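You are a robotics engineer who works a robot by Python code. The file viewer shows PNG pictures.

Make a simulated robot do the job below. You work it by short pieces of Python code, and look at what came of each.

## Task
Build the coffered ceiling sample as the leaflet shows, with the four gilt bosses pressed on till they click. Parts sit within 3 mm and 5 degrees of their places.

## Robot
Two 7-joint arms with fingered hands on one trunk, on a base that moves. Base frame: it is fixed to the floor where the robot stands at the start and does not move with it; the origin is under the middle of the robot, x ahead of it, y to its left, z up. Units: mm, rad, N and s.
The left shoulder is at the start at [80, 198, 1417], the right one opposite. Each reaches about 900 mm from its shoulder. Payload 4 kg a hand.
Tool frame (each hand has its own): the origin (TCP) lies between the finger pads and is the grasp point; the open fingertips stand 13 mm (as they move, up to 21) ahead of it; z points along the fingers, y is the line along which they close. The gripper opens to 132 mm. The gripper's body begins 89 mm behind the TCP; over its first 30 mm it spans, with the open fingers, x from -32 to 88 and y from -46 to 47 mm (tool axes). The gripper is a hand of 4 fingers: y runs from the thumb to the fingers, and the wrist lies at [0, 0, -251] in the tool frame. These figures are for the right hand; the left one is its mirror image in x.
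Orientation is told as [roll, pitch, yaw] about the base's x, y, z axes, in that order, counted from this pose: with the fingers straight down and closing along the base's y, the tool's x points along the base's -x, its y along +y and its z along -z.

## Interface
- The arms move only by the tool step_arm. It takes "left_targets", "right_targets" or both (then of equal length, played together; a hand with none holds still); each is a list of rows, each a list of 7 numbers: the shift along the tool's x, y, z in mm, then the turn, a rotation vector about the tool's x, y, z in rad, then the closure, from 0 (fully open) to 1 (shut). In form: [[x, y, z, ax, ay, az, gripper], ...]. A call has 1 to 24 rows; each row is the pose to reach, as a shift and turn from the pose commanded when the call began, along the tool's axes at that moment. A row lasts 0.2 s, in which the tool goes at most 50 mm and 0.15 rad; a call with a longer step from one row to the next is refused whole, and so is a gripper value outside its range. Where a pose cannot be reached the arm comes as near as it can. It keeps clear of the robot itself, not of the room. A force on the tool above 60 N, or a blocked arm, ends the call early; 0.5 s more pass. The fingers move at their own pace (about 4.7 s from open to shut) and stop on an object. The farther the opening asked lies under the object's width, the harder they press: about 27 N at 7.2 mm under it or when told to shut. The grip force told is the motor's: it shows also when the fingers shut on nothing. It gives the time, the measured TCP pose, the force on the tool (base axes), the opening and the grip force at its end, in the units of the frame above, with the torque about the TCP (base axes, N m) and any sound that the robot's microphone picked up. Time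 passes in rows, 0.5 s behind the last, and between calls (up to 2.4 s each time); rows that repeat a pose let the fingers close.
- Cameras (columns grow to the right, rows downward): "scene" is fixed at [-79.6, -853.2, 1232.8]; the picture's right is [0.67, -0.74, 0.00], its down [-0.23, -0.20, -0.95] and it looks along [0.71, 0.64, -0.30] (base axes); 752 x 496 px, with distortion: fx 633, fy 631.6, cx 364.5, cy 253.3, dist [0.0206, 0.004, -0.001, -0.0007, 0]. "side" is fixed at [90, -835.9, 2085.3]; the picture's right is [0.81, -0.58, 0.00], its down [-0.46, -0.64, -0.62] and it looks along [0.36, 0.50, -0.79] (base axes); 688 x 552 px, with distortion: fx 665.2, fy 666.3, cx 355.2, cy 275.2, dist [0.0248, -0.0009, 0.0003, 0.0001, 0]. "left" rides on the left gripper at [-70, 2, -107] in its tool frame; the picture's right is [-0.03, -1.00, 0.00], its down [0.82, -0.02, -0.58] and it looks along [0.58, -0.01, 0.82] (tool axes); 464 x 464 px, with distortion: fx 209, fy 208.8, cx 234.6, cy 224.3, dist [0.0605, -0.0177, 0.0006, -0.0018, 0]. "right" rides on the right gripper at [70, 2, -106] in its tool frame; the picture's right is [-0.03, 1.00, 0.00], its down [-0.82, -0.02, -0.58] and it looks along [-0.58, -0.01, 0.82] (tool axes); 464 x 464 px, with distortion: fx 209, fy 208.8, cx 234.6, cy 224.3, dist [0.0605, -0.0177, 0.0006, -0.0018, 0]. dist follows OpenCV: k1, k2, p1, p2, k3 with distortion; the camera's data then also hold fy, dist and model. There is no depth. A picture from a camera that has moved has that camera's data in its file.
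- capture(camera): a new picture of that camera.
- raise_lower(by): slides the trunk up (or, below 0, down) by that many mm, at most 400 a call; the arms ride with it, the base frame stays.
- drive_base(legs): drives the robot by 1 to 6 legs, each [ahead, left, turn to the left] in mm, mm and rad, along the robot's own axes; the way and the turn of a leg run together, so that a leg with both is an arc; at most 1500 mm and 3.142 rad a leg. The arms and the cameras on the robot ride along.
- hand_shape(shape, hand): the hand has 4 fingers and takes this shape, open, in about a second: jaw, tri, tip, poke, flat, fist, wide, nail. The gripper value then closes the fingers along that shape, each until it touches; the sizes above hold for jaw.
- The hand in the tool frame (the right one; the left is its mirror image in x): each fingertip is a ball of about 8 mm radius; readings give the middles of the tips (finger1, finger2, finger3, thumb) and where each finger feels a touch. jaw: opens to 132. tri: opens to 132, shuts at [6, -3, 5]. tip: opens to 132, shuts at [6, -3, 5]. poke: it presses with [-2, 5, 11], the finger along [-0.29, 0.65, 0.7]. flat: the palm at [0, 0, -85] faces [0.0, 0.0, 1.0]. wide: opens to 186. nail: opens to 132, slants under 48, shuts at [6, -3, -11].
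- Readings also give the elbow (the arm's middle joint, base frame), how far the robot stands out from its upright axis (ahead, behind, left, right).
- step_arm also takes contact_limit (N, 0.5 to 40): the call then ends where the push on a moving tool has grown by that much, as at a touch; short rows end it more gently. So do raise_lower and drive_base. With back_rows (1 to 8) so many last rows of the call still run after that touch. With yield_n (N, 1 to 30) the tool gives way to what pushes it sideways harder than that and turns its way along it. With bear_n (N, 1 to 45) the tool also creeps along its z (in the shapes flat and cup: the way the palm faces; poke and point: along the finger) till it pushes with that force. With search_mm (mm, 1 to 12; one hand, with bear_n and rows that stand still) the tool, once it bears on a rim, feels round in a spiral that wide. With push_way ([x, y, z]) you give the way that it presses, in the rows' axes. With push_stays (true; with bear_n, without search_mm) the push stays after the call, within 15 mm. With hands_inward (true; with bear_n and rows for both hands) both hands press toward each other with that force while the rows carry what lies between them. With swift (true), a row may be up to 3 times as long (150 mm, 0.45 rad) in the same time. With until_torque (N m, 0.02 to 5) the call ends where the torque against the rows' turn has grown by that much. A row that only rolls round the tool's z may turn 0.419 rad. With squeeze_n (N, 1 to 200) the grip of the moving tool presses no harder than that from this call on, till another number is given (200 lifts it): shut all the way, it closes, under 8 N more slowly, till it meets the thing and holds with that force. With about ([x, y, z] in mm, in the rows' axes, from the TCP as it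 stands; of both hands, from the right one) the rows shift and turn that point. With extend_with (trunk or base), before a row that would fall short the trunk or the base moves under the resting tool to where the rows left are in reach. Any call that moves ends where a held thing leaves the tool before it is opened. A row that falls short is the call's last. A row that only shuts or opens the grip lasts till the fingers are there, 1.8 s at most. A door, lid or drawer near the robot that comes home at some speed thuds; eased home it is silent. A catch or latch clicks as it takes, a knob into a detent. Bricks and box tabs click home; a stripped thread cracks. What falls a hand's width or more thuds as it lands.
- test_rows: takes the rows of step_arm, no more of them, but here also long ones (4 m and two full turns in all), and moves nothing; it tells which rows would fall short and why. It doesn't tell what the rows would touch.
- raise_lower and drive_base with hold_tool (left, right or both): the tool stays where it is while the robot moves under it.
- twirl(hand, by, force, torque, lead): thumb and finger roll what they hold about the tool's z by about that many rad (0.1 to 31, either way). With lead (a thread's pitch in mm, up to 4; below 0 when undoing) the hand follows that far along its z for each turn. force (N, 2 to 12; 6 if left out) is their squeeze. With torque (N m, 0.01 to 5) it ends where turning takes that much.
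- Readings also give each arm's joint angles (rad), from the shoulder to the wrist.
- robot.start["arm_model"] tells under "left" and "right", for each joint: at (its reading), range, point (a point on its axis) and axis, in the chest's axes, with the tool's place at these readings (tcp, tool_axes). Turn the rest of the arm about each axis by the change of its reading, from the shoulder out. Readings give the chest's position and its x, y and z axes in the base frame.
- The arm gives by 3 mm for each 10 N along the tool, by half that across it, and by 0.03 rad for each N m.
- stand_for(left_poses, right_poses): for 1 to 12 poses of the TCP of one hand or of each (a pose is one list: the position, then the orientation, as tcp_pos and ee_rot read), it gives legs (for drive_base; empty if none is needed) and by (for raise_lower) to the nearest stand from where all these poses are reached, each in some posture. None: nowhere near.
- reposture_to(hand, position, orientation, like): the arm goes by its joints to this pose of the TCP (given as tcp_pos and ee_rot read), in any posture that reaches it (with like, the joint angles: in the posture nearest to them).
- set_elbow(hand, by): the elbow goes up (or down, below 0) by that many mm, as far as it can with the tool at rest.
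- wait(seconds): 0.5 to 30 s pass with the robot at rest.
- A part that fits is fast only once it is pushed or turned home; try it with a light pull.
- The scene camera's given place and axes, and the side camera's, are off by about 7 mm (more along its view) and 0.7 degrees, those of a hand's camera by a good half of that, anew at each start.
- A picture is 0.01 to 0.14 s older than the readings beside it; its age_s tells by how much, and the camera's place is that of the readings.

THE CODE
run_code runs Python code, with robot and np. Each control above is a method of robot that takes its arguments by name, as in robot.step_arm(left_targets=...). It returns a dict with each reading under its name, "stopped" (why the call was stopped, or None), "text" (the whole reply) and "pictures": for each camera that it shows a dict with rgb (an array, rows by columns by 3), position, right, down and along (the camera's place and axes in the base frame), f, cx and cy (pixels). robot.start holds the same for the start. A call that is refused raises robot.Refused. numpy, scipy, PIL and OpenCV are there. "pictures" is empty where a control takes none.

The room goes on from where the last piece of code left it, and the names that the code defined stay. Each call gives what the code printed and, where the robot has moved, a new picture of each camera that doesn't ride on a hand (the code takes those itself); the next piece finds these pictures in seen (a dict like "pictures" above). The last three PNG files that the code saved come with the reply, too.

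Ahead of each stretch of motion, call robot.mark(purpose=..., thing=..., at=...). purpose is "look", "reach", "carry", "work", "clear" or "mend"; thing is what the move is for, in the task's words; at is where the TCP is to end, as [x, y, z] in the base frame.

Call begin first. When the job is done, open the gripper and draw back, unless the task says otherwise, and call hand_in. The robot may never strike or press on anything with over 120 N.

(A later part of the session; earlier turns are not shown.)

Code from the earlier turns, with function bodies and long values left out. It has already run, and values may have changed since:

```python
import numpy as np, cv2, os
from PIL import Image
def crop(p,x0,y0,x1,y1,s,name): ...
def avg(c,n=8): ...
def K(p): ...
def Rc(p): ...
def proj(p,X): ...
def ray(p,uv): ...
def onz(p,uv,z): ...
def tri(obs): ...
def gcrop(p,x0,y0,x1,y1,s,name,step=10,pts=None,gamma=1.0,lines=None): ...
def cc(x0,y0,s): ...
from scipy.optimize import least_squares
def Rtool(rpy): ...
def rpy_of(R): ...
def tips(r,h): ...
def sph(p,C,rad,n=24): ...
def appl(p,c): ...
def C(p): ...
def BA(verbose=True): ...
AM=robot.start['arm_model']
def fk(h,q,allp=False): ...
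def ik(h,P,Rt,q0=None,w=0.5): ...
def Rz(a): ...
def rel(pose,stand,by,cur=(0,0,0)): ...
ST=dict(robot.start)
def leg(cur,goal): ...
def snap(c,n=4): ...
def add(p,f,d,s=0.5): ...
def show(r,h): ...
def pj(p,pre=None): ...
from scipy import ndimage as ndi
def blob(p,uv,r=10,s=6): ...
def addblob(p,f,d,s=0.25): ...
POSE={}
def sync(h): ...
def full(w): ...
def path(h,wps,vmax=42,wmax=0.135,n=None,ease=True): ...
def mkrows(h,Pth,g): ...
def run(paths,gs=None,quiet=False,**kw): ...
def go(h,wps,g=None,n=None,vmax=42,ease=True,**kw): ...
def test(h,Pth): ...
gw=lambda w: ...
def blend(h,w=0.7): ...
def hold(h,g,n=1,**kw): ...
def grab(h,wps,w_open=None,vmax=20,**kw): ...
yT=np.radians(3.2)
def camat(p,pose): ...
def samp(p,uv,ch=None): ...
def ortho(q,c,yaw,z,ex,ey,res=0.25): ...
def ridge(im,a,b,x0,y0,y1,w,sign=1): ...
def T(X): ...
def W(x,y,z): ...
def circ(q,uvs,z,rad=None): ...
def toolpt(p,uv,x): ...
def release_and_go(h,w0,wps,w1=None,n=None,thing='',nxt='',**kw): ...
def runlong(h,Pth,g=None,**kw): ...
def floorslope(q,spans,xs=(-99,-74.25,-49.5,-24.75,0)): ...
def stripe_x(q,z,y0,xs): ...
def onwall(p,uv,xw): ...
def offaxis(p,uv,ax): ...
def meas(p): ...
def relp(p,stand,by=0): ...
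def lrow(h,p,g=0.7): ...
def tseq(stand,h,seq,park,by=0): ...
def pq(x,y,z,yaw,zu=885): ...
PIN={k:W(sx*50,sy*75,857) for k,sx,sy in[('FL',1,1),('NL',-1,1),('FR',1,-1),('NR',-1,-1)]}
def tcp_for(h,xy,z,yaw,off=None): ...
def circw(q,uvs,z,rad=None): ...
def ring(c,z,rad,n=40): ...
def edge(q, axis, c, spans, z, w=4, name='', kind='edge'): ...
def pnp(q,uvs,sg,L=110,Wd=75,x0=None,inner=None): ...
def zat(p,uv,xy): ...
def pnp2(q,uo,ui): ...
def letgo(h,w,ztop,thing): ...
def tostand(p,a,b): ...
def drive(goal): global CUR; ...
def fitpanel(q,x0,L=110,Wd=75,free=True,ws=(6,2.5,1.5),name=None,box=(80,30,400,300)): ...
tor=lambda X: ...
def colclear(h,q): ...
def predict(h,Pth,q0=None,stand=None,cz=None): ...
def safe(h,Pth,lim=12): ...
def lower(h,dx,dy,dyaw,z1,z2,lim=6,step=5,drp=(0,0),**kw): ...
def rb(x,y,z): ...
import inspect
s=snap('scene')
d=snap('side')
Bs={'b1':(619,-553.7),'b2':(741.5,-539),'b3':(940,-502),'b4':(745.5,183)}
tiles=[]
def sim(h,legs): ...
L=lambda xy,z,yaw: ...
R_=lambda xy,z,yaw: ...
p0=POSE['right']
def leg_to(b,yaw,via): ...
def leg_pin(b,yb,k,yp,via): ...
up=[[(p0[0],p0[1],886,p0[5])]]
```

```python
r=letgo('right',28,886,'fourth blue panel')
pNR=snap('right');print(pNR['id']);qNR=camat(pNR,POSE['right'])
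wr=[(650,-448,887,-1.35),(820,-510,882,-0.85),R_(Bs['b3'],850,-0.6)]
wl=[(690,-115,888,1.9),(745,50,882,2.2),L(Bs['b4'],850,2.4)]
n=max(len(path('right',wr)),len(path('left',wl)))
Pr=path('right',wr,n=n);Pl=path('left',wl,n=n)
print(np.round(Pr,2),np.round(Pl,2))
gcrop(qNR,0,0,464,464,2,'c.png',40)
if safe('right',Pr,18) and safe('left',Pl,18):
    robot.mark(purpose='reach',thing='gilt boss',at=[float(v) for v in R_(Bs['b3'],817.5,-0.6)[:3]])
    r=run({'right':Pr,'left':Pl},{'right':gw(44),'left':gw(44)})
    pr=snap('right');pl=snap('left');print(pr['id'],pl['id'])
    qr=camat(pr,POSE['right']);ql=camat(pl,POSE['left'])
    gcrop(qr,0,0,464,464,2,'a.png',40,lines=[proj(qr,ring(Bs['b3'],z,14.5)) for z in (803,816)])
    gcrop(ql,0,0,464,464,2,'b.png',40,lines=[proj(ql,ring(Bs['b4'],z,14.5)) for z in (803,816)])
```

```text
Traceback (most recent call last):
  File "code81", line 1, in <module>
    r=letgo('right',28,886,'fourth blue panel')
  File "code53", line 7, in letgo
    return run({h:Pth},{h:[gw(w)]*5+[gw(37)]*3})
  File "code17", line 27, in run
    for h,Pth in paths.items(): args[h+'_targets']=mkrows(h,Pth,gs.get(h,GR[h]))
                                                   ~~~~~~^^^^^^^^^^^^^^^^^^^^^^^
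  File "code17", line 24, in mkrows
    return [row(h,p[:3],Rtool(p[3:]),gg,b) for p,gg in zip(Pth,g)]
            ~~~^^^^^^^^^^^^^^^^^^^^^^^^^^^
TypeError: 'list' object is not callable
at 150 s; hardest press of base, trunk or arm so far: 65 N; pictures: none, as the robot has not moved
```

```python
import linecache,re,types
defs={}
for i in range(1,83):
    ls=linecache.getlines('code%d'%i)
    for j,l in enumerate(ls):
        m=re.match(r'def (\w+)\(',l)
        if m:
            e_=j+1
            while e_<len(ls) and ls[e_].startswith(' '): e_+=1
            defs[m.group(1)]=(i,''.join(ls[j:e_]))
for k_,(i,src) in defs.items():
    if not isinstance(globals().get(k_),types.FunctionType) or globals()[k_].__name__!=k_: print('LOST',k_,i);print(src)
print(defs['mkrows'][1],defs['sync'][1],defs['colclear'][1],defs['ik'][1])
```

```text
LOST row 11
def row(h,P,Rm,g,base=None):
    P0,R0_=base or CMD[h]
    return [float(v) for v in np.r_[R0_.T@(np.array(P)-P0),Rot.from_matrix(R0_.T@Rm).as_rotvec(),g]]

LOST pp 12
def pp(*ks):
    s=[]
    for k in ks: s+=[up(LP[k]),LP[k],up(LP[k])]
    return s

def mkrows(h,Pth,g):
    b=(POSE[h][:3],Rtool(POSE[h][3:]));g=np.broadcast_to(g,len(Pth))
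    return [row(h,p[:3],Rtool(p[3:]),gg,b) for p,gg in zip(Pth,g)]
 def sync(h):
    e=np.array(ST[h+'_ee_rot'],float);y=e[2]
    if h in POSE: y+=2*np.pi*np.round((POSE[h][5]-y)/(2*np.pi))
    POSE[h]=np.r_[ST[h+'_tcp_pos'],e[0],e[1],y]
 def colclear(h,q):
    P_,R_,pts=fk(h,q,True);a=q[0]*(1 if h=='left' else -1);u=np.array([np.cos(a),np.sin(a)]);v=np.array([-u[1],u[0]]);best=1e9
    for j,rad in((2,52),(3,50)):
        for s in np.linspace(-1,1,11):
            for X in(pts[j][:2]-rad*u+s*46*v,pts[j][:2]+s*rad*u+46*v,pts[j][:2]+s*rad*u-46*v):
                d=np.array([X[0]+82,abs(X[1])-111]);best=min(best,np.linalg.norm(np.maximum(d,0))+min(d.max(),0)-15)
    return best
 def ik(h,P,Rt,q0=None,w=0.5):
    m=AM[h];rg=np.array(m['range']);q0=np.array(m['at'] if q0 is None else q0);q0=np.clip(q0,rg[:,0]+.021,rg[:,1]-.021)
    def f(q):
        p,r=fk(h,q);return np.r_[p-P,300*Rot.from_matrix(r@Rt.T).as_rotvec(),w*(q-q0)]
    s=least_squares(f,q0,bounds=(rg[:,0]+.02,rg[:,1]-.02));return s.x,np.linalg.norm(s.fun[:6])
at 150 s; hardest press of base, trunk or arm so far: 65 N; pictures: none, as the robot has not moved
```

```python
exec(defs['row'][1])
r=letgo('right',28,886,'fourth blue panel')
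pNR=snap('right');print(pNR['id']);qNR=camat(pNR,POSE['right'])
wr=[(650,-448,887,-1.35),(820,-510,882,-0.85),R_(Bs['b3'],850,-0.6)]
wl=[(690,-115,888,1.9),(745,50,882,2.2),L(Bs['b4'],850,2.4)]
n=max(len(path('right',wr)),len(path('left',wl)))
Pr=path('right',wr,n=n);Pl=path('left',wl,n=n)
print(np.round(Pr,2),np.round(Pl,2))
gcrop(qNR,0,0,464,464,2,'c.png',40)
if (not r['stopped']) and safe('right',Pr,18) and safe('left',Pl,18):
    robot.mark(purpose='reach',thing='gilt boss',at=[float(v) for v in R_(Bs['b3'],817.5,-0.6)[:3]])
    r=run({'right':Pr,'left':Pl},{'right':gw(44),'left':gw(44)})
    pr=snap('right');pl=snap('left');print(pr['id'],pl['id'])
    qr=camat(pr,POSE['right']);ql=camat(pl,POSE['left'])
    gcrop(qr,0,0,464,464,2,'a.png',40,lines=[proj(qr,ring(Bs['b3'],z,14.5)) for z in (803,816)])
    gcrop(ql,0,0,464,464,2,'b.png',40,lines=[proj(ql,ring(Bs['b4'],z,14.5)) for z in (803,816)])
```

```text
153.2 stopped None
right_tcp_pos: [513.3, -449.1, 886.7]
right_ee_rot: [-0.002, 0.003, -1.514]
right_wrist_force: [0.1, -0.5, 0.0]
right_wrist_torque: [0.01, 0.0, 0.0]
right_gripper_width: 37.0
right_gripper_force: 0.1
right_fingertips: [[17.5, 25.8, 5.3], [-18.3, 27.7, 5.7], [-17.4, -25.9, 6.2], [18.3, -26.6, 4.8]]
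right_joint angles: [-0.009, -0.85, 0.548, 2.258, 2.108, 2.564, 1.96]
right joints allow a turn about the tool's z of: [1.222, -5.061]
chest position: [300.1, -231.2, 1338.3]
hardest press of base, trunk or arm so far: 65 N
stops so far: 1
R17
[[ 528.56 -449.32  886.32    0.      0.     -1.51]
 [ 561.39 -448.51  886.74    0.      0.     -1.48]
 [ 594.22 -448.13  886.93    0.      0.     -1.44]
 [ 627.06 -448.01  887.      0.      0.     -1.39]
 [ 659.87 -448.6   886.98    0.      0.     -1.33]
 [ 691.49 -457.08  886.66    0.      0.     -1.25]
 [ 721.23 -470.95  886.03    0.      0.     -1.16]
 [ 750.23 -486.34  885.14    0.      0.     -1.06]
 [ 779.86 -500.4   883.97    0.      0.     -0.96]
 [ 811.35 -509.29  882.46    0.      0.     -0.87]
 [ 844.01 -510.66  879.64    0.      0.     -0.8 ]
 [ 876.26 -511.37  873.56    0.      0.     -0.73]
 [ 907.98 -511.87  865.11    0.      0.     -0.67]
 [ 939.29 -512.13  855.22    0.      0.     -0.62]
 [ 954.86 -512.16  850.      0.      0.     -0.6 ]] [[ 475.51 -221.63  887.94    0.      0.      1.46]
 [ 515.01 -212.91  887.96    0.      0.      1.53]
 [ 553.74 -201.28  887.98    0.      0.      1.59]
 [ 591.37 -186.47  887.99    0.      0.      1.66]
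 [ 627.36 -168.03  888.      0.      0.      1.73]
 [ 660.66 -145.15  888.      0.      0.      1.81]
 [ 688.97 -116.39  888.      0.      0.      1.9 ]
 [ 708.74  -81.2   887.57    0.      0.      1.98]
 [ 722.9   -43.34  886.52    0.      0.      2.05]
 [ 733.84   -4.43  885.      0.      0.      2.11]
 [ 742.38   35.05  882.95    0.      0.      2.17]
 [ 749.02   74.73  879.02    0.      0.      2.24]
 [ 754.66  113.7   869.83    0.      0.      2.31]
 [ 758.21  151.9   857.07    0.      0.      2.37]
 [ 758.77  170.84  850.      0.      0.      2.4 ]]
15 every row is in reach
column clearance 29.0 254.0
15 every row is in reach
column clearance 35.0 106.0
157.5 stopped None
right_tcp_pos: [956.4, -511.0, 850.9]
right_ee_rot: [0.003, 0.002, -0.599]
right_wrist_force: [0.8, 0.5, 0.1]
right_wrist_torque: [-0.04, -0.03, 0.0]
right_gripper_width: 43.1
right_gripper_force: 0.1
right_fingertips: [[18.7, 29.8, 5.6], [-17.6, 29.9, 5.1], [-17.9, -30.1, 6.6], [18.2, -30.5, 5.2]]
right_joint angles: [0.028, 1.009, 0.026, 0.356, 2.644, 1.663, 1.539]
right joints allow a turn about the tool's z of: [1.396, -4.538]
chest position: [301.4, -231.0, 1337.3]
hardest press of base, trunk or arm so far: 65 N
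stops so far: 1
157.5 stopped None
left_tcp_pos: [759.3, 171.2, 848.7]
left_ee_rot: [0.002, -0.002, 2.403]
left_wrist_force: [0.0, 0.2, -0.2]
left_wrist_torque: [0.0, -0.02, -0.01]
left_gripper_width: 44.6
left_gripper_force: 0.0
left_fingertips: [[-17.9, 30.0, 4.7], [17.7, 30.0, 4.6], [18.5, -30.5, 4.8], [-18.8, -30.1, 4.6]]
left_joint angles: [0.637, -0.051, 0.649, 1.255, 2.264, 2.354, -0.583]
left joints allow a turn about the tool's z of: [2.618, -3.665]
chest position: [301.4, -231.0, 1337.3]
hardest press of base, trunk or arm so far: 65 N
stops so far: 1
R18 L34
at 157 s; hardest press of base, trunk or arm so far: 65 N; pictures: scene, side, c.png, a.png, b.png
```

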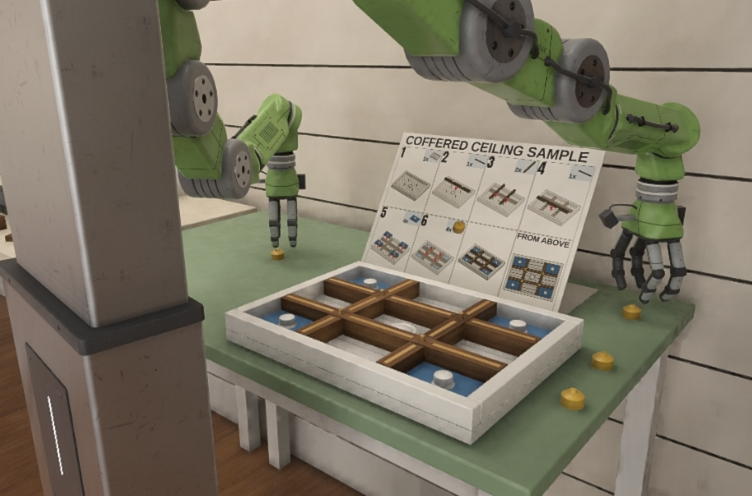

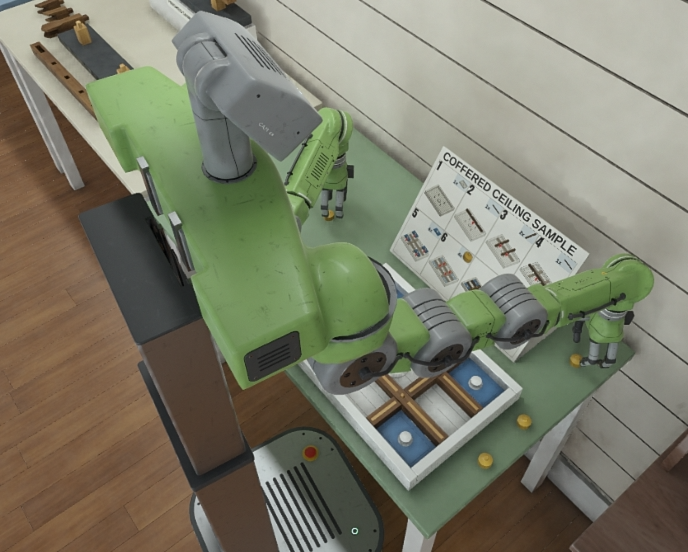

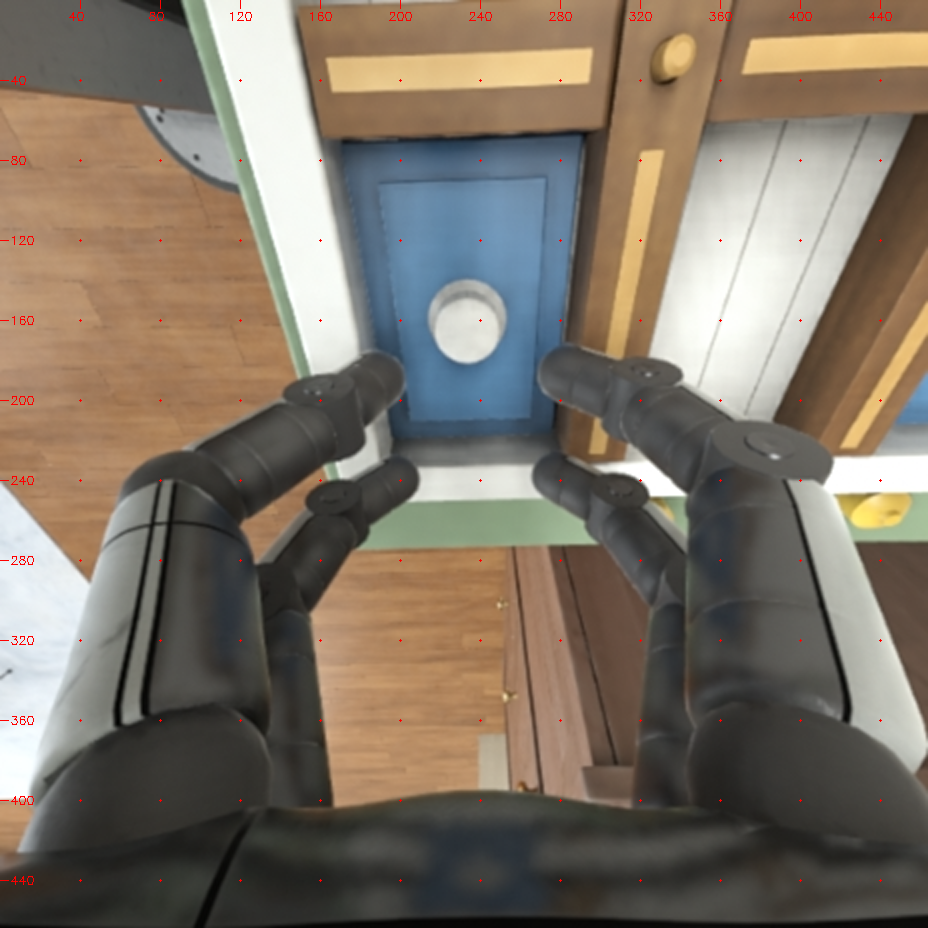

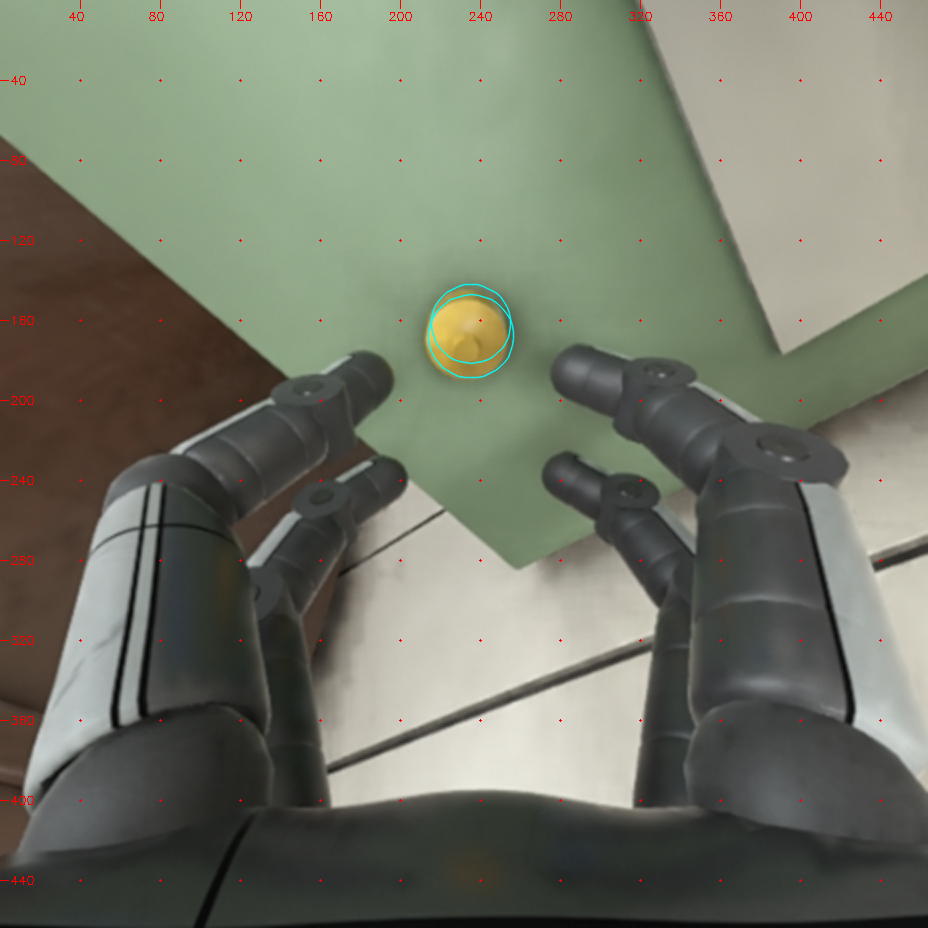

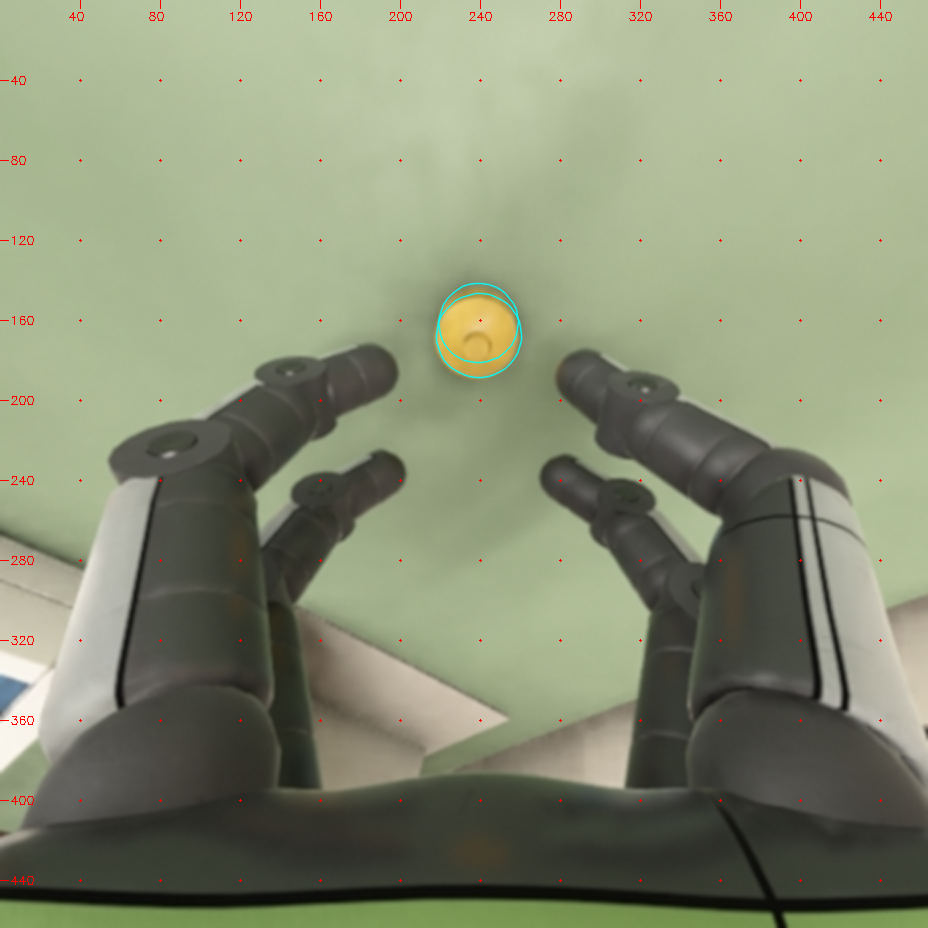

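```python
def fitboss(q,c0,z,rad=14.3,name=None,rfix=None):
    # top rim of the cylinder: edge search along radii
    c=np.array([c0[0],c0[1],rad],float)
    for w in (5,2,1.5):
        an=np.linspace(0,2*np.pi,72,endpoint=False);t=np.arange(-w,w+.01,0.05)
        A,Tt=np.meshgrid(an,t,indexing='ij')
        X=np.stack([c[0]+(c[2]+Tt)*np.cos(A),c[1]+(c[2]+Tt)*np.sin(A),np.full(A.shape,z)],-1)
        uv=proj(q,X.reshape(-1,3)).reshape(A.shape+(2,))
        v0=samp(q,uv,0);v2=samp(q,uv,2);val=v0-0.5*v2
        g=-ndi.gaussian_filter1d(val,4,axis=1,order=1,mode='nearest');i=g.argmax(1);ar=np.arange(len(an));Pn=X[ar,i,:2]
        so=least_squares(lambda cc_:np.r_[np.linalg.norm(Pn-cc_[:2],axis=1)-cc_[2],0 if rfix is None else 0.05*(cc_[2]-rfix)],c,loss='cauchy',f_scale=0.3);c=so.x
    print('boss',np.round(c,2),'rms',np.median(np.abs(so.fun)).round(2))
    u0,v0_=proj(q,np.array([[c[0],c[1],z]]))[0].round().astype(int)
    box=(max(u0-45,0),max(v0_-45,0),max(u0-45,0)+90,max(v0_-45,0)+90)
    im=np.hstack([gcrop(q,*box,8,None,20,lines=[proj(q,ring(c,z,c[2])),proj(q,ring(c,z-13,c[2]))]),gcrop(q,*box,8,None,20)])
    if name: Image.fromarray(im).save(name)
    return c
cr=fitboss(qr,Bs['b3'],816,name='a.png');cl=fitboss(ql,Bs['b4'],816,name='b.png')
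x=fitpanel(qNR,np.r_[W(-100.5,-144,825.5),0,0,yT],L=110.6,Wd=75.6,free=True,name='c.png',box=(120,40,340,240));print(T(x[:3]))
test('right',path('right',[R_(cr,815,-0.6)],vmax=10))
```

```text
boss [ 939.93 -503.88   13.96] rms 0.05
boss [745.58 181.9   14.01] rms 0.05
panel [ 509.99 -432.9   825.66] [0.72 0.23 3.24] n [21, 15, 6, 0] rms 0.07
[-101.43 -144.06  825.66]
5 right hand would fall short: row 2, 3, 4, 5 (row 2: the arm is stretched; short by 5.0 mm and 0.0 rad; the last pose is in reach with the trunk moved by -50.0 mm; with extend_with the robot looks for a place from which the rows are in reach)
at 157 s; hardest press of base, trunk or arm so far: 65 N; pictures: scene, side, a.png, b.png, c.png
```

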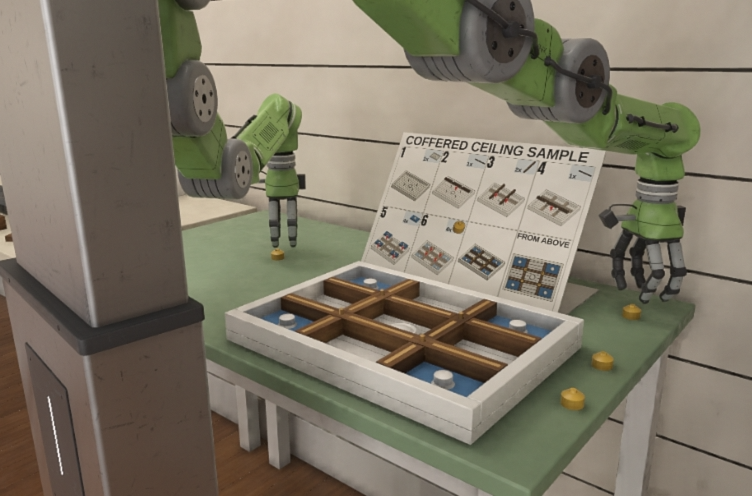

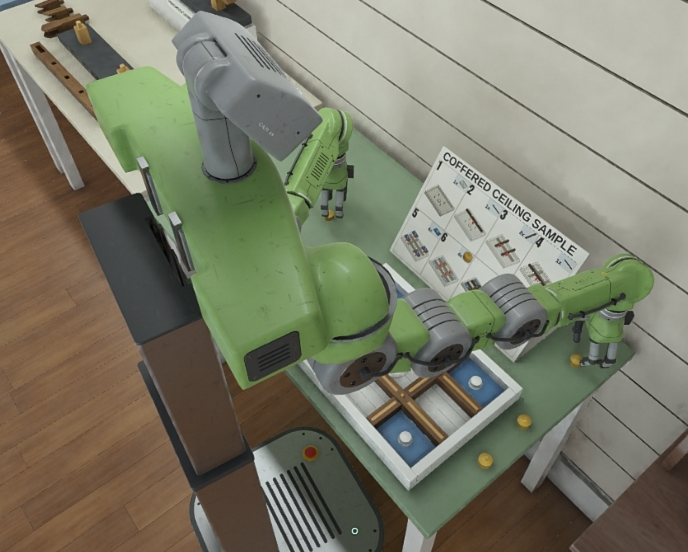

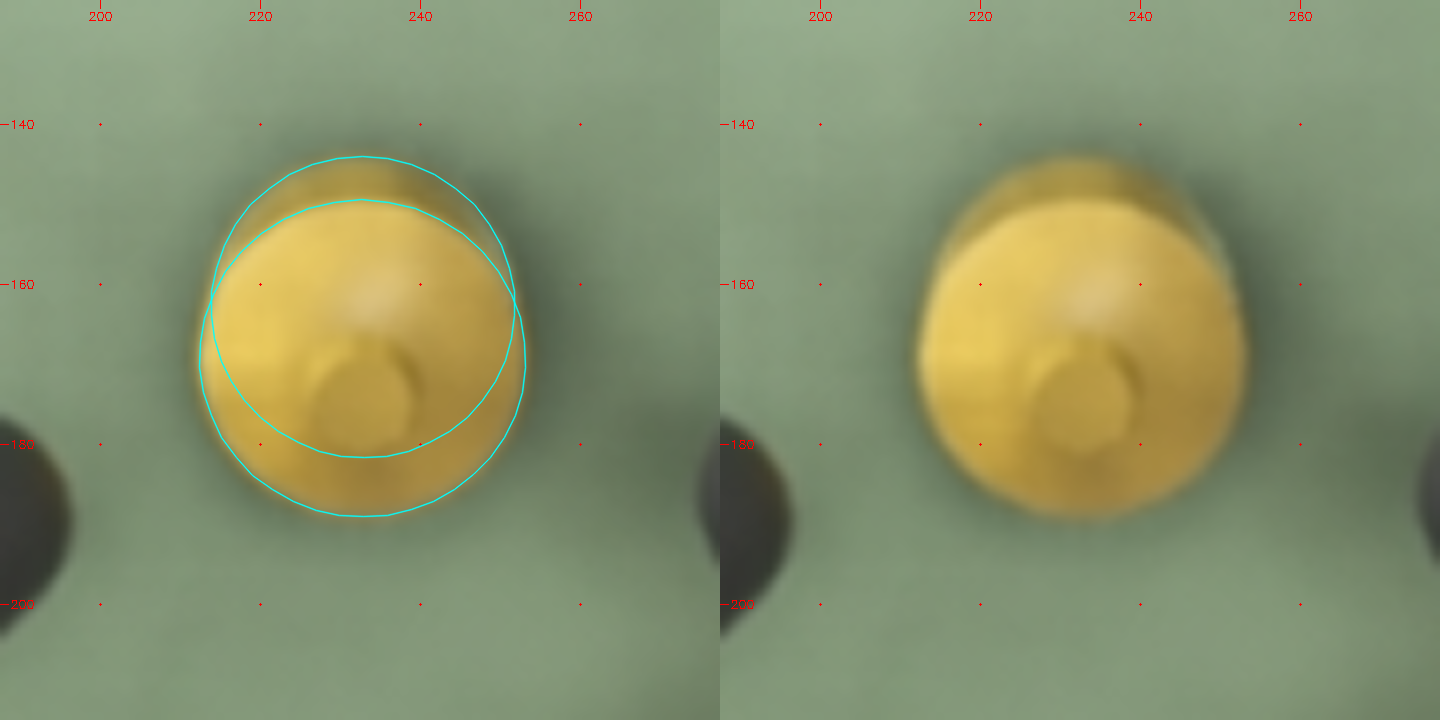

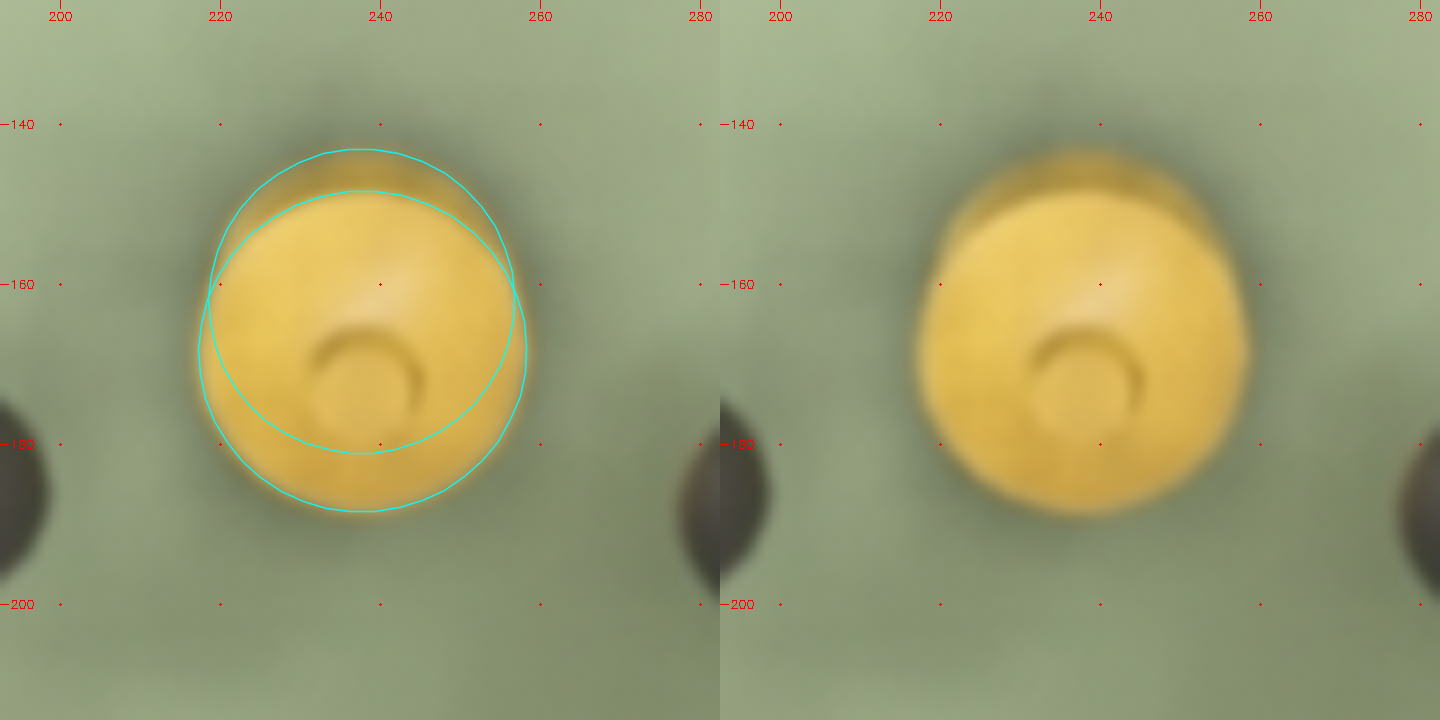

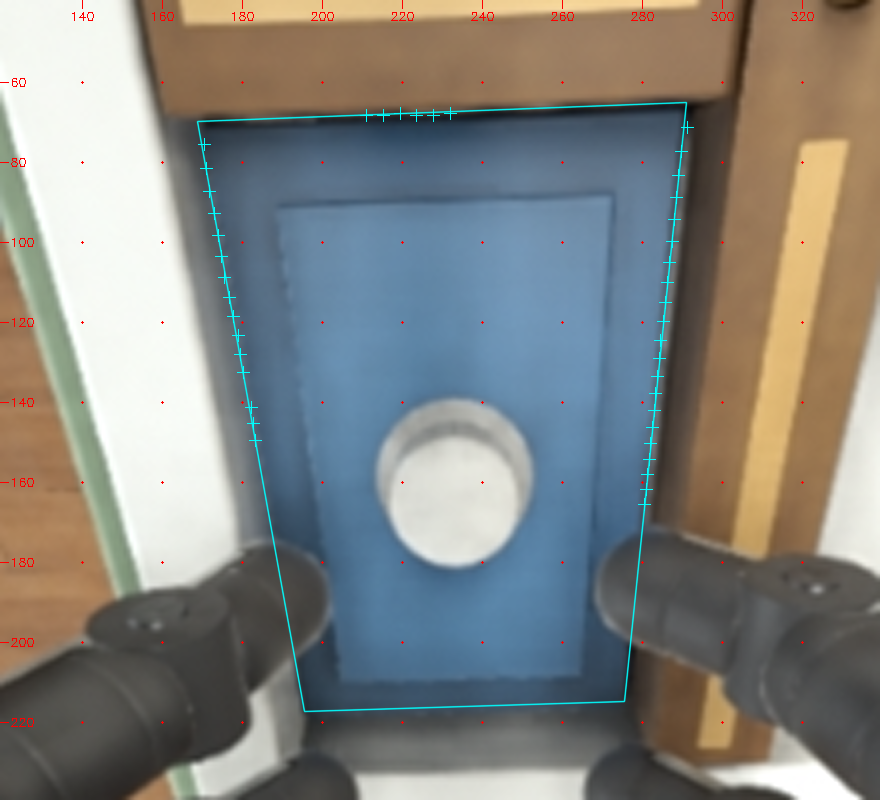

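```python
def trunk(by,**kw):
    z0=ST['chest position'][2];t0=ST['trunk travel left (down, up)']
    r=robot.raise_lower(by=by,**kw);ST.update(r)
    print(r['stopped'],z0,r['chest position'],t0,r.get('trunk travel left (down, up)'))
    for h in POSE: POSE[h][2]+=by;print(h,POSE[h],r[h+'_tcp_pos'],r[h+'_wrist_force'])
    return r
r=trunk(-31.5)
pr=snap('right');pl=snap('left');print(pr['id'],pl['id'])
qr=camat(pr,POSE['right']);ql=camat(pl,POSE['left'])
cr2=fitboss(qr,cr,816,14,name='a.png');cl2=fitboss(ql,cl,816,14,name='b.png')
```

```text
None 1337.3 [301.6, -230.9, 1306.2] [-748.0, 92.0] [-716.0, 124.0]
left [758.77 170.84 818.5    0.     0.     2.4 ] [760.3, 171.4, 816.2] [0.8, 0.2, 0.2]
right [ 954.86 -512.16  818.5     0.      0.     -0.6 ] [956.3, -512.4, 818.2] [0.0, -0.1, 0.6]
R19 L35
boss [ 939.91 -502.95   13.93] rms 0.05
boss [746.18 182.01  13.99] rms 0.05
at 159 s; hardest press of base, trunk or arm so far: 65 N; pictures: scene, side, a.png, b.png
```

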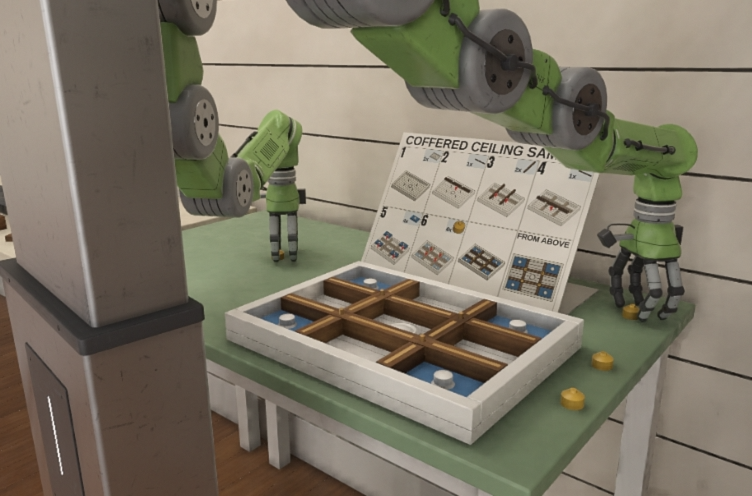

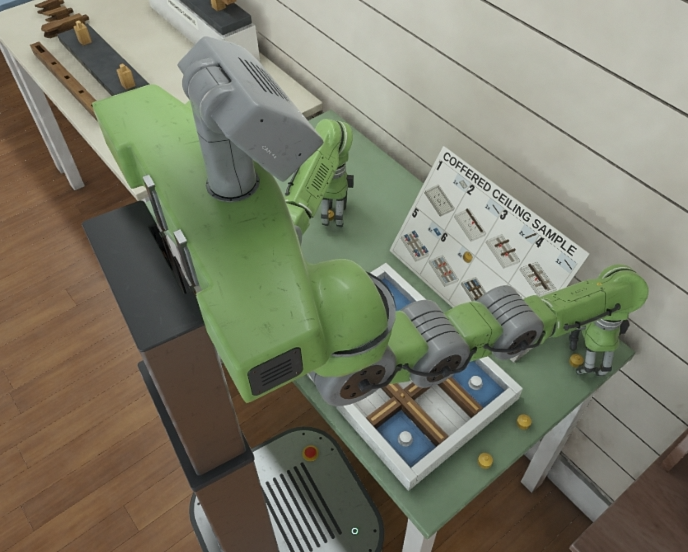

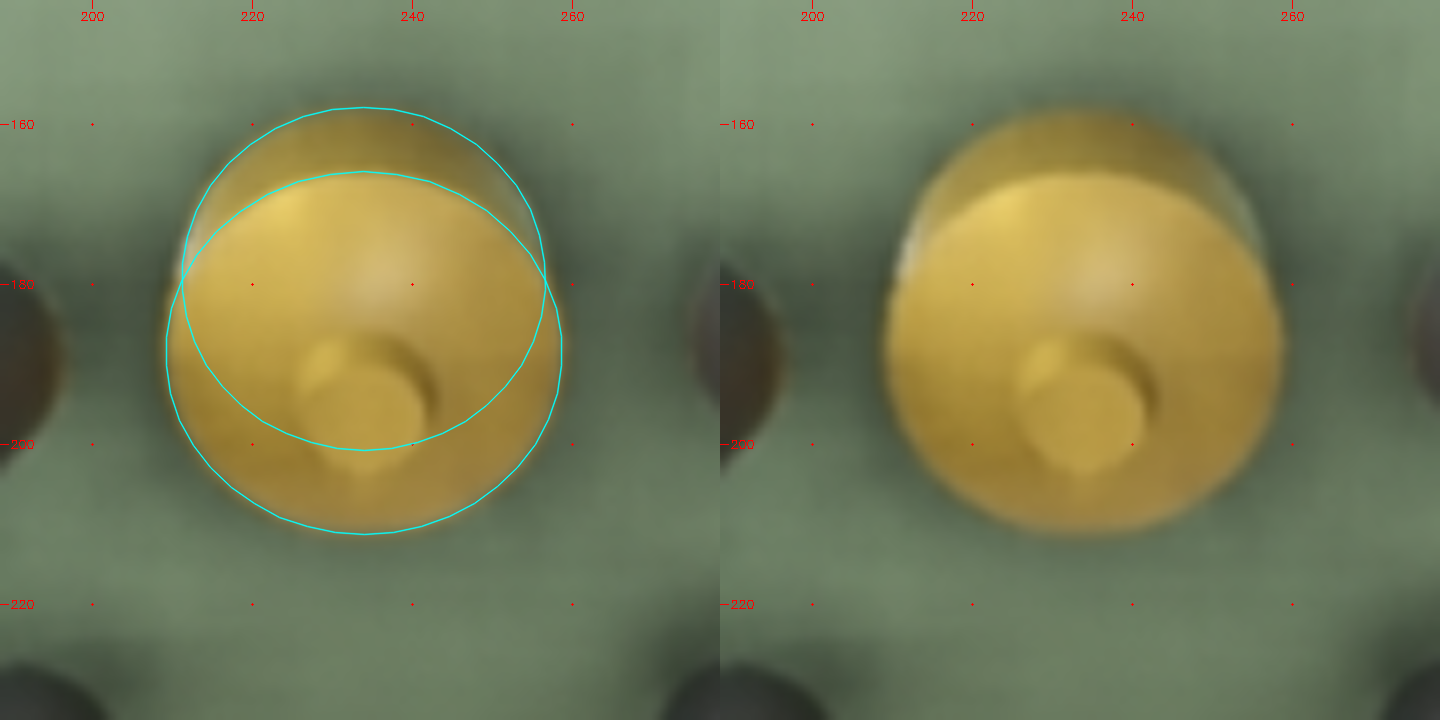

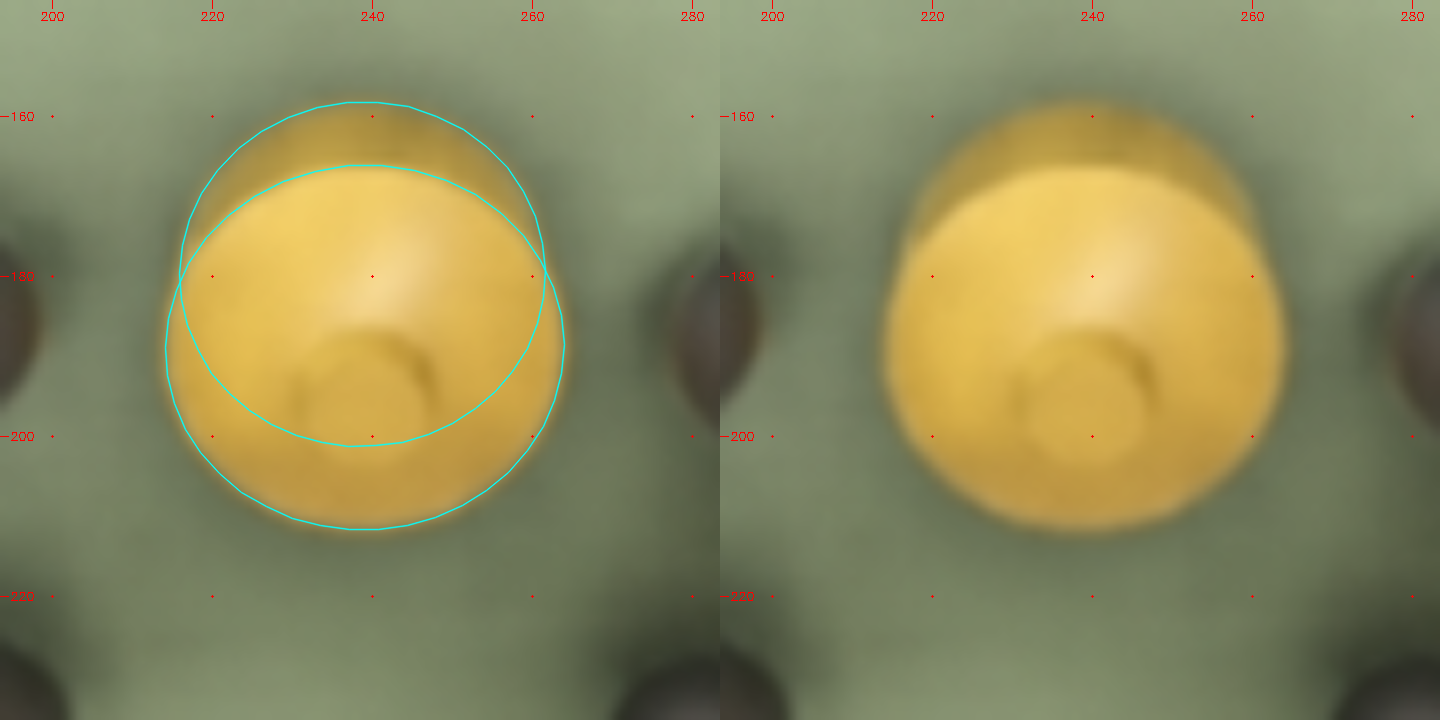

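```python
gr_=full(R_(cr2,817.3,-0.6));gl_=full(L(cl2,817.9,2.4))
test('right',np.array([gr_]))
r=run({'right':np.array([gr_]*3),'left':np.array([gl_]*3)},{'right':[gw(40),1,1],'left':[gw(40),1,1]},squeeze_n=200)
pr=snap('right');pl=snap('left');print(pr['id'],pl['id'])
qr=camat(pr,POSE['right']);ql=camat(pl,POSE['left'])
cr3=fitboss(qr,cr2,816,14,name='a.png');cl3=fitboss(ql,cl2,816,14,name='b.png')
```

```text
1 every row is in reach
161.9 stopped None
right_tcp_pos: [955.5, -513.3, 817.5]
right_ee_rot: [0.003, 0.002, -0.599]
right_wrist_force: [-0.3, -0.1, -0.1]
right_mean force: [-0.13, 0.13, -0.3]
right_wrist_torque: [0.0, 0.0, -0.05]
right_gripper_width: 15.8
right_gripper_force: 26.7
right_fingertips: [[17.6, 17.4, 5.9], [-17.9, 5.2, 4.2], [-17.6, -5.3, 3.9], [18.4, -19.4, 4.4]]
right_touch: [[18.0, 12.8, 4.4], -, -, [19.2, -14.2, 4.2]]
right_joint angles: [0.031, 1.007, 0.017, 0.37, 2.641, 1.669, 1.534]
right joints allow a turn about the tool's z of: [1.396, -4.538]
chest position: [301.8, -230.9, 1306.2]
hardest press of base, trunk or arm so far: 65 N
stops so far: 1
161.9 stopped None
left_tcp_pos: [760.6, 169.9, 816.2]
left_ee_rot: [0.004, -0.002, 2.403]
left_wrist_force: [0.0, -0.6, -0.5]
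left_mean force: [-0.03, -0.12, 0.16]
left_wrist_torque: [0.0, -0.03, -0.02]
left_gripper_width: 15.7
left_gripper_force: 27.0
left_fingertips: [[-17.3, 17.8, 4.1], [18.4, 3.7, 5.5], [18.6, -5.1, 3.4], [-18.8, -19.1, 4.2]]
left_touch: [[-18.4, 12.6, 3.7], -, -, [-18.8, -14.0, 3.8]]
left_joint angles: [0.634, -0.061, 0.67, 1.236, 2.272, 2.342, -0.572]
left joints allow a turn about the tool's z of: [2.618, -3.665]
chest position: [301.8, -230.9, 1306.2]
hardest press of base, trunk or arm so far: 65 N
stops so far: 1
R20 L36
boss [ 940.31 -503.96   13.91] rms 0.19
boss [746.18 181.62  14.2 ] rms 0.07
at 162 s; hardest press of base, trunk or arm so far: 65 N; pictures: scene, side, a.png, b.png
```

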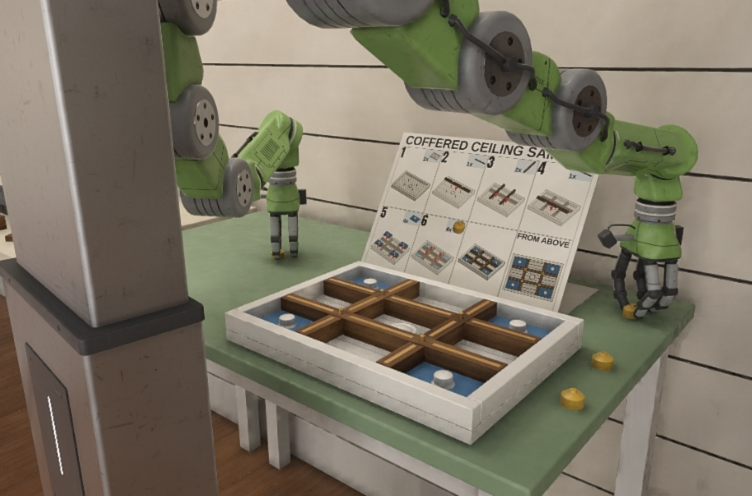

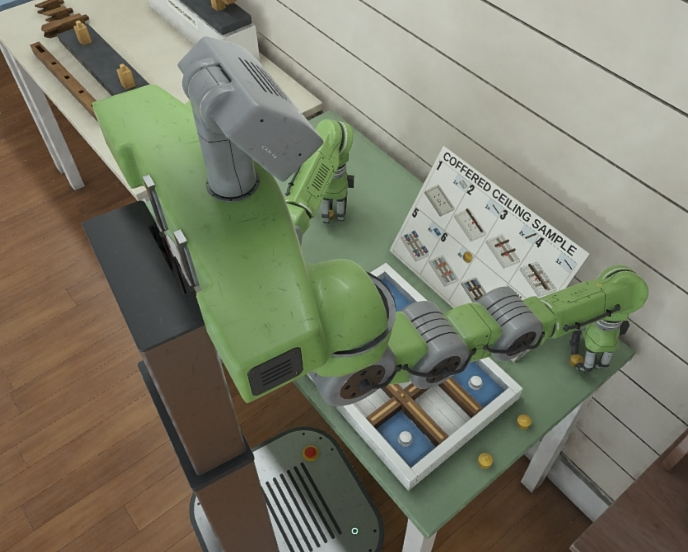

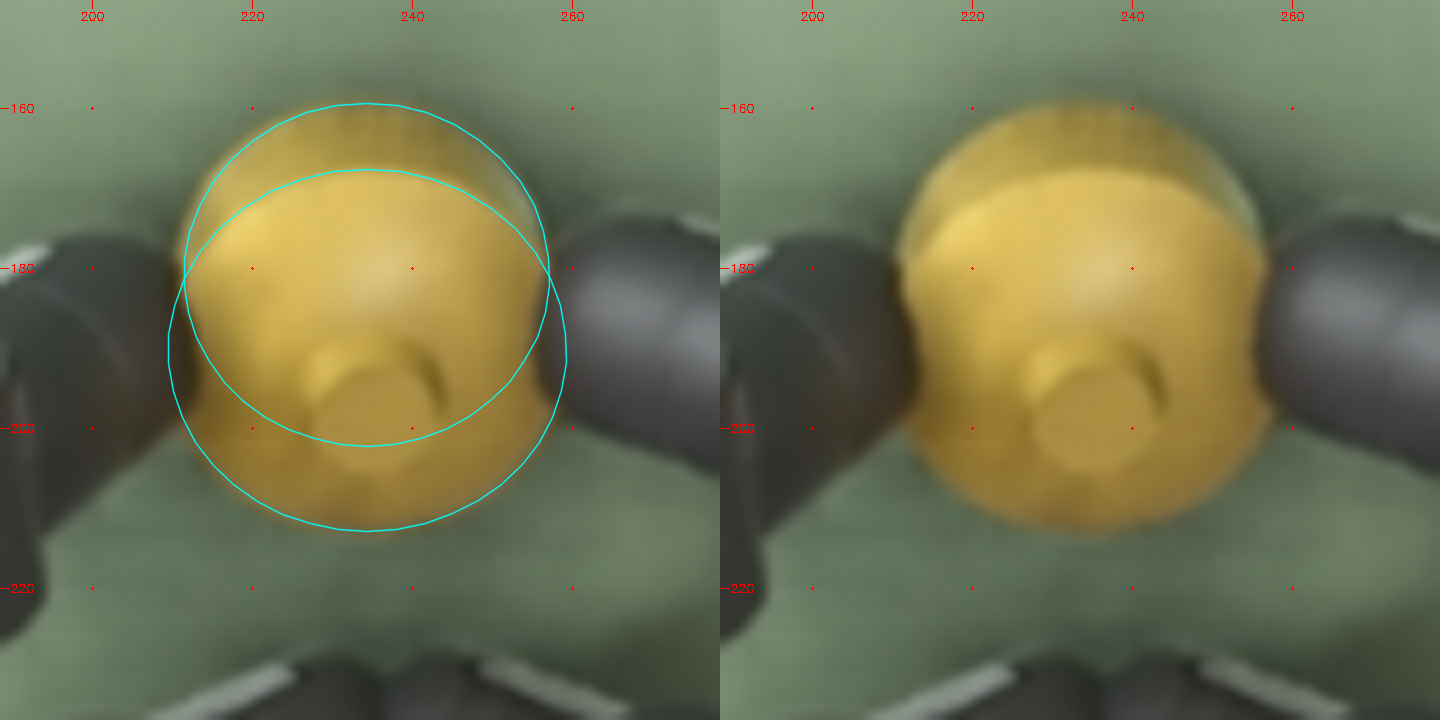

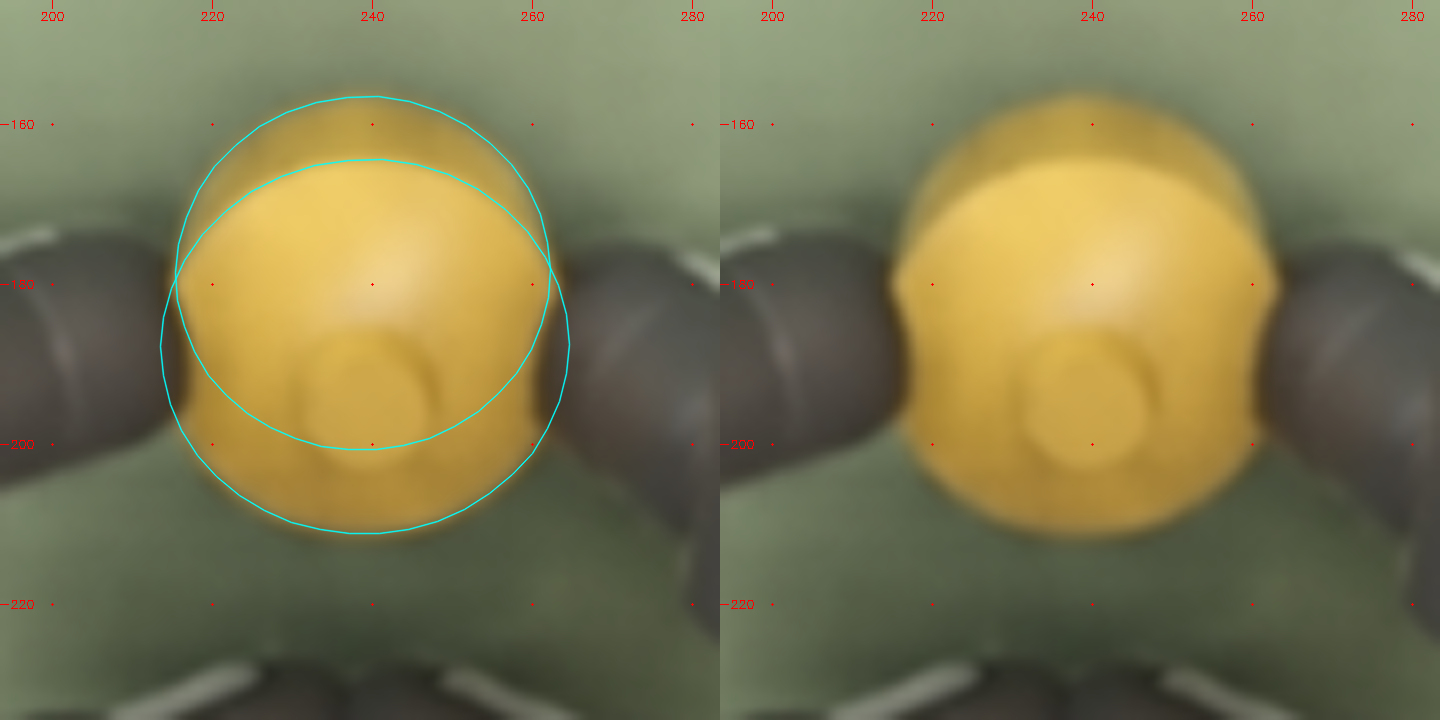

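```python
def sim(h,legs,dz=0):
    sv=POSE[h].copy();q0=None;out=[];POSE[h][2]+=dz
    for wps in legs:
        P_=path(h,wps);c,Q=predict(h,P_,q0,cz=ST['chest position'][2]+dz);q0=Q[-1];POSE[h]=P_[-1].copy();out.append((len(P_),int(c.min()),round(float(Q[:,3].min()),2),round(float(Q[:,5].max()),2)))
    POSE[h]=sv;print(h,out,np.round(q0,2))
print(AM['right']['range'])
for dz in (31,66,95):
    print(dz)
    sim('right',leg_pin('b3',-0.6,'FL',-0.9,[(800,-490,-0.7),(720,-350,-0.85)])+leg_to('b2',-1.5,[(725,-500,-1.4)])+leg_pin('b2',-1.5,'FR',-1.3,[])+leg_to('b1',-1.6,[(630,-520,-1.55)])+leg_pin('b1',-1.6,'NR',-1.6,[(620,-470,-1.6)]),dz)
    sim('left',[[L((700,20),885,2.5),L((640,-150),885,2.7),L((570,-215),883,2.8)],[L(PIN['NL'],863,2.8)]],dz)
```

```text
[[-1.8675, 1.8675], [-1.15192, 2.16421], [-0.45379, 1.65806], [0.03491, 2.56563], [-2.86234, 2.86234], [-2.86234, 2.86234], [-3.00197, 3.00197]]
31
right [(13, 67, 0.42, 2.55), (2, 110, 1.4, 2.51), (2, 110, 1.38, 2.58), (10, 50, 1.25, 2.59), (3, 84, 1.24, 2.36), (7, 45, 1.25, 2.56), (2, 69, 1.57, 2.52), (2, 69, 1.54, 2.6), (6, 7, 1.57, 2.59), (3, 22, 1.56, 2.39), (8, 3, 1.56, 2.56), (2, 78, 1.96, 2.49), (2, 78, 1.95, 2.57)] [-0.38 -0.84  0.86  1.95  2.1   2.57  2.41]
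left [(12, 30, 1.27, 2.82), (2, 107, 2.01, 2.75)] [-0.7  -0.48  0.43  2.05  2.01  2.68  0.89]
66
right [(13, 199, 0.05, 1.56), (2, 198, 0.05, 1.51), (2, 199, 0.05, 1.57), (10, 205, 0.05, 1.59), (3, 268, 0.05, 1.42), (7, 236, 0.05, 1.58), (2, 235, 0.05, 1.55), (2, 236, 0.05, 1.61), (6, 242, 0.05, 1.62), (3, 268, 0.05, 1.49), (8, 224, 0.05, 1.62), (2, 223, 0.05, 1.57), (2, 224, 0.05, 1.64)] [-0.38  1.2  -0.43  0.05  2.65  1.64  2.96]
left [(12, 36, 1.28, 2.53), (2, 107, 1.94, 2.47)] [-0.7  -0.5   0.42  1.97  2.22  2.41  1.11]
95
right [(14, 198, 0.05, 1.51), (2, 197, 0.05, 1.41), (2, 197, 0.05, 1.47), (10, 203, 0.05, 1.49), (3, 265, 0.05, 1.32), (7, 234, 0.05, 1.47), (2, 232, 0.05, 1.44), (2, 234, 0.05, 1.51), (6, 239, 0.05, 1.52), (3, 265, 0.05, 1.38), (8, 222, 0.05, 1.51), (2, 221, 0.05, 1.46), (2, 222, 0.05, 1.53)] [-0.37  1.14 -0.43  0.05  2.7   1.53  2.98]
left [(12, 40, 1.27, 2.36), (2, 107, 1.88, 2.3)] [-0.7  -0.5   0.4   1.89  2.34  2.24  1.22]
at 162 s; hardest press of base, trunk or arm so far: 65 N; pictures: none, as the robot has not moved
```

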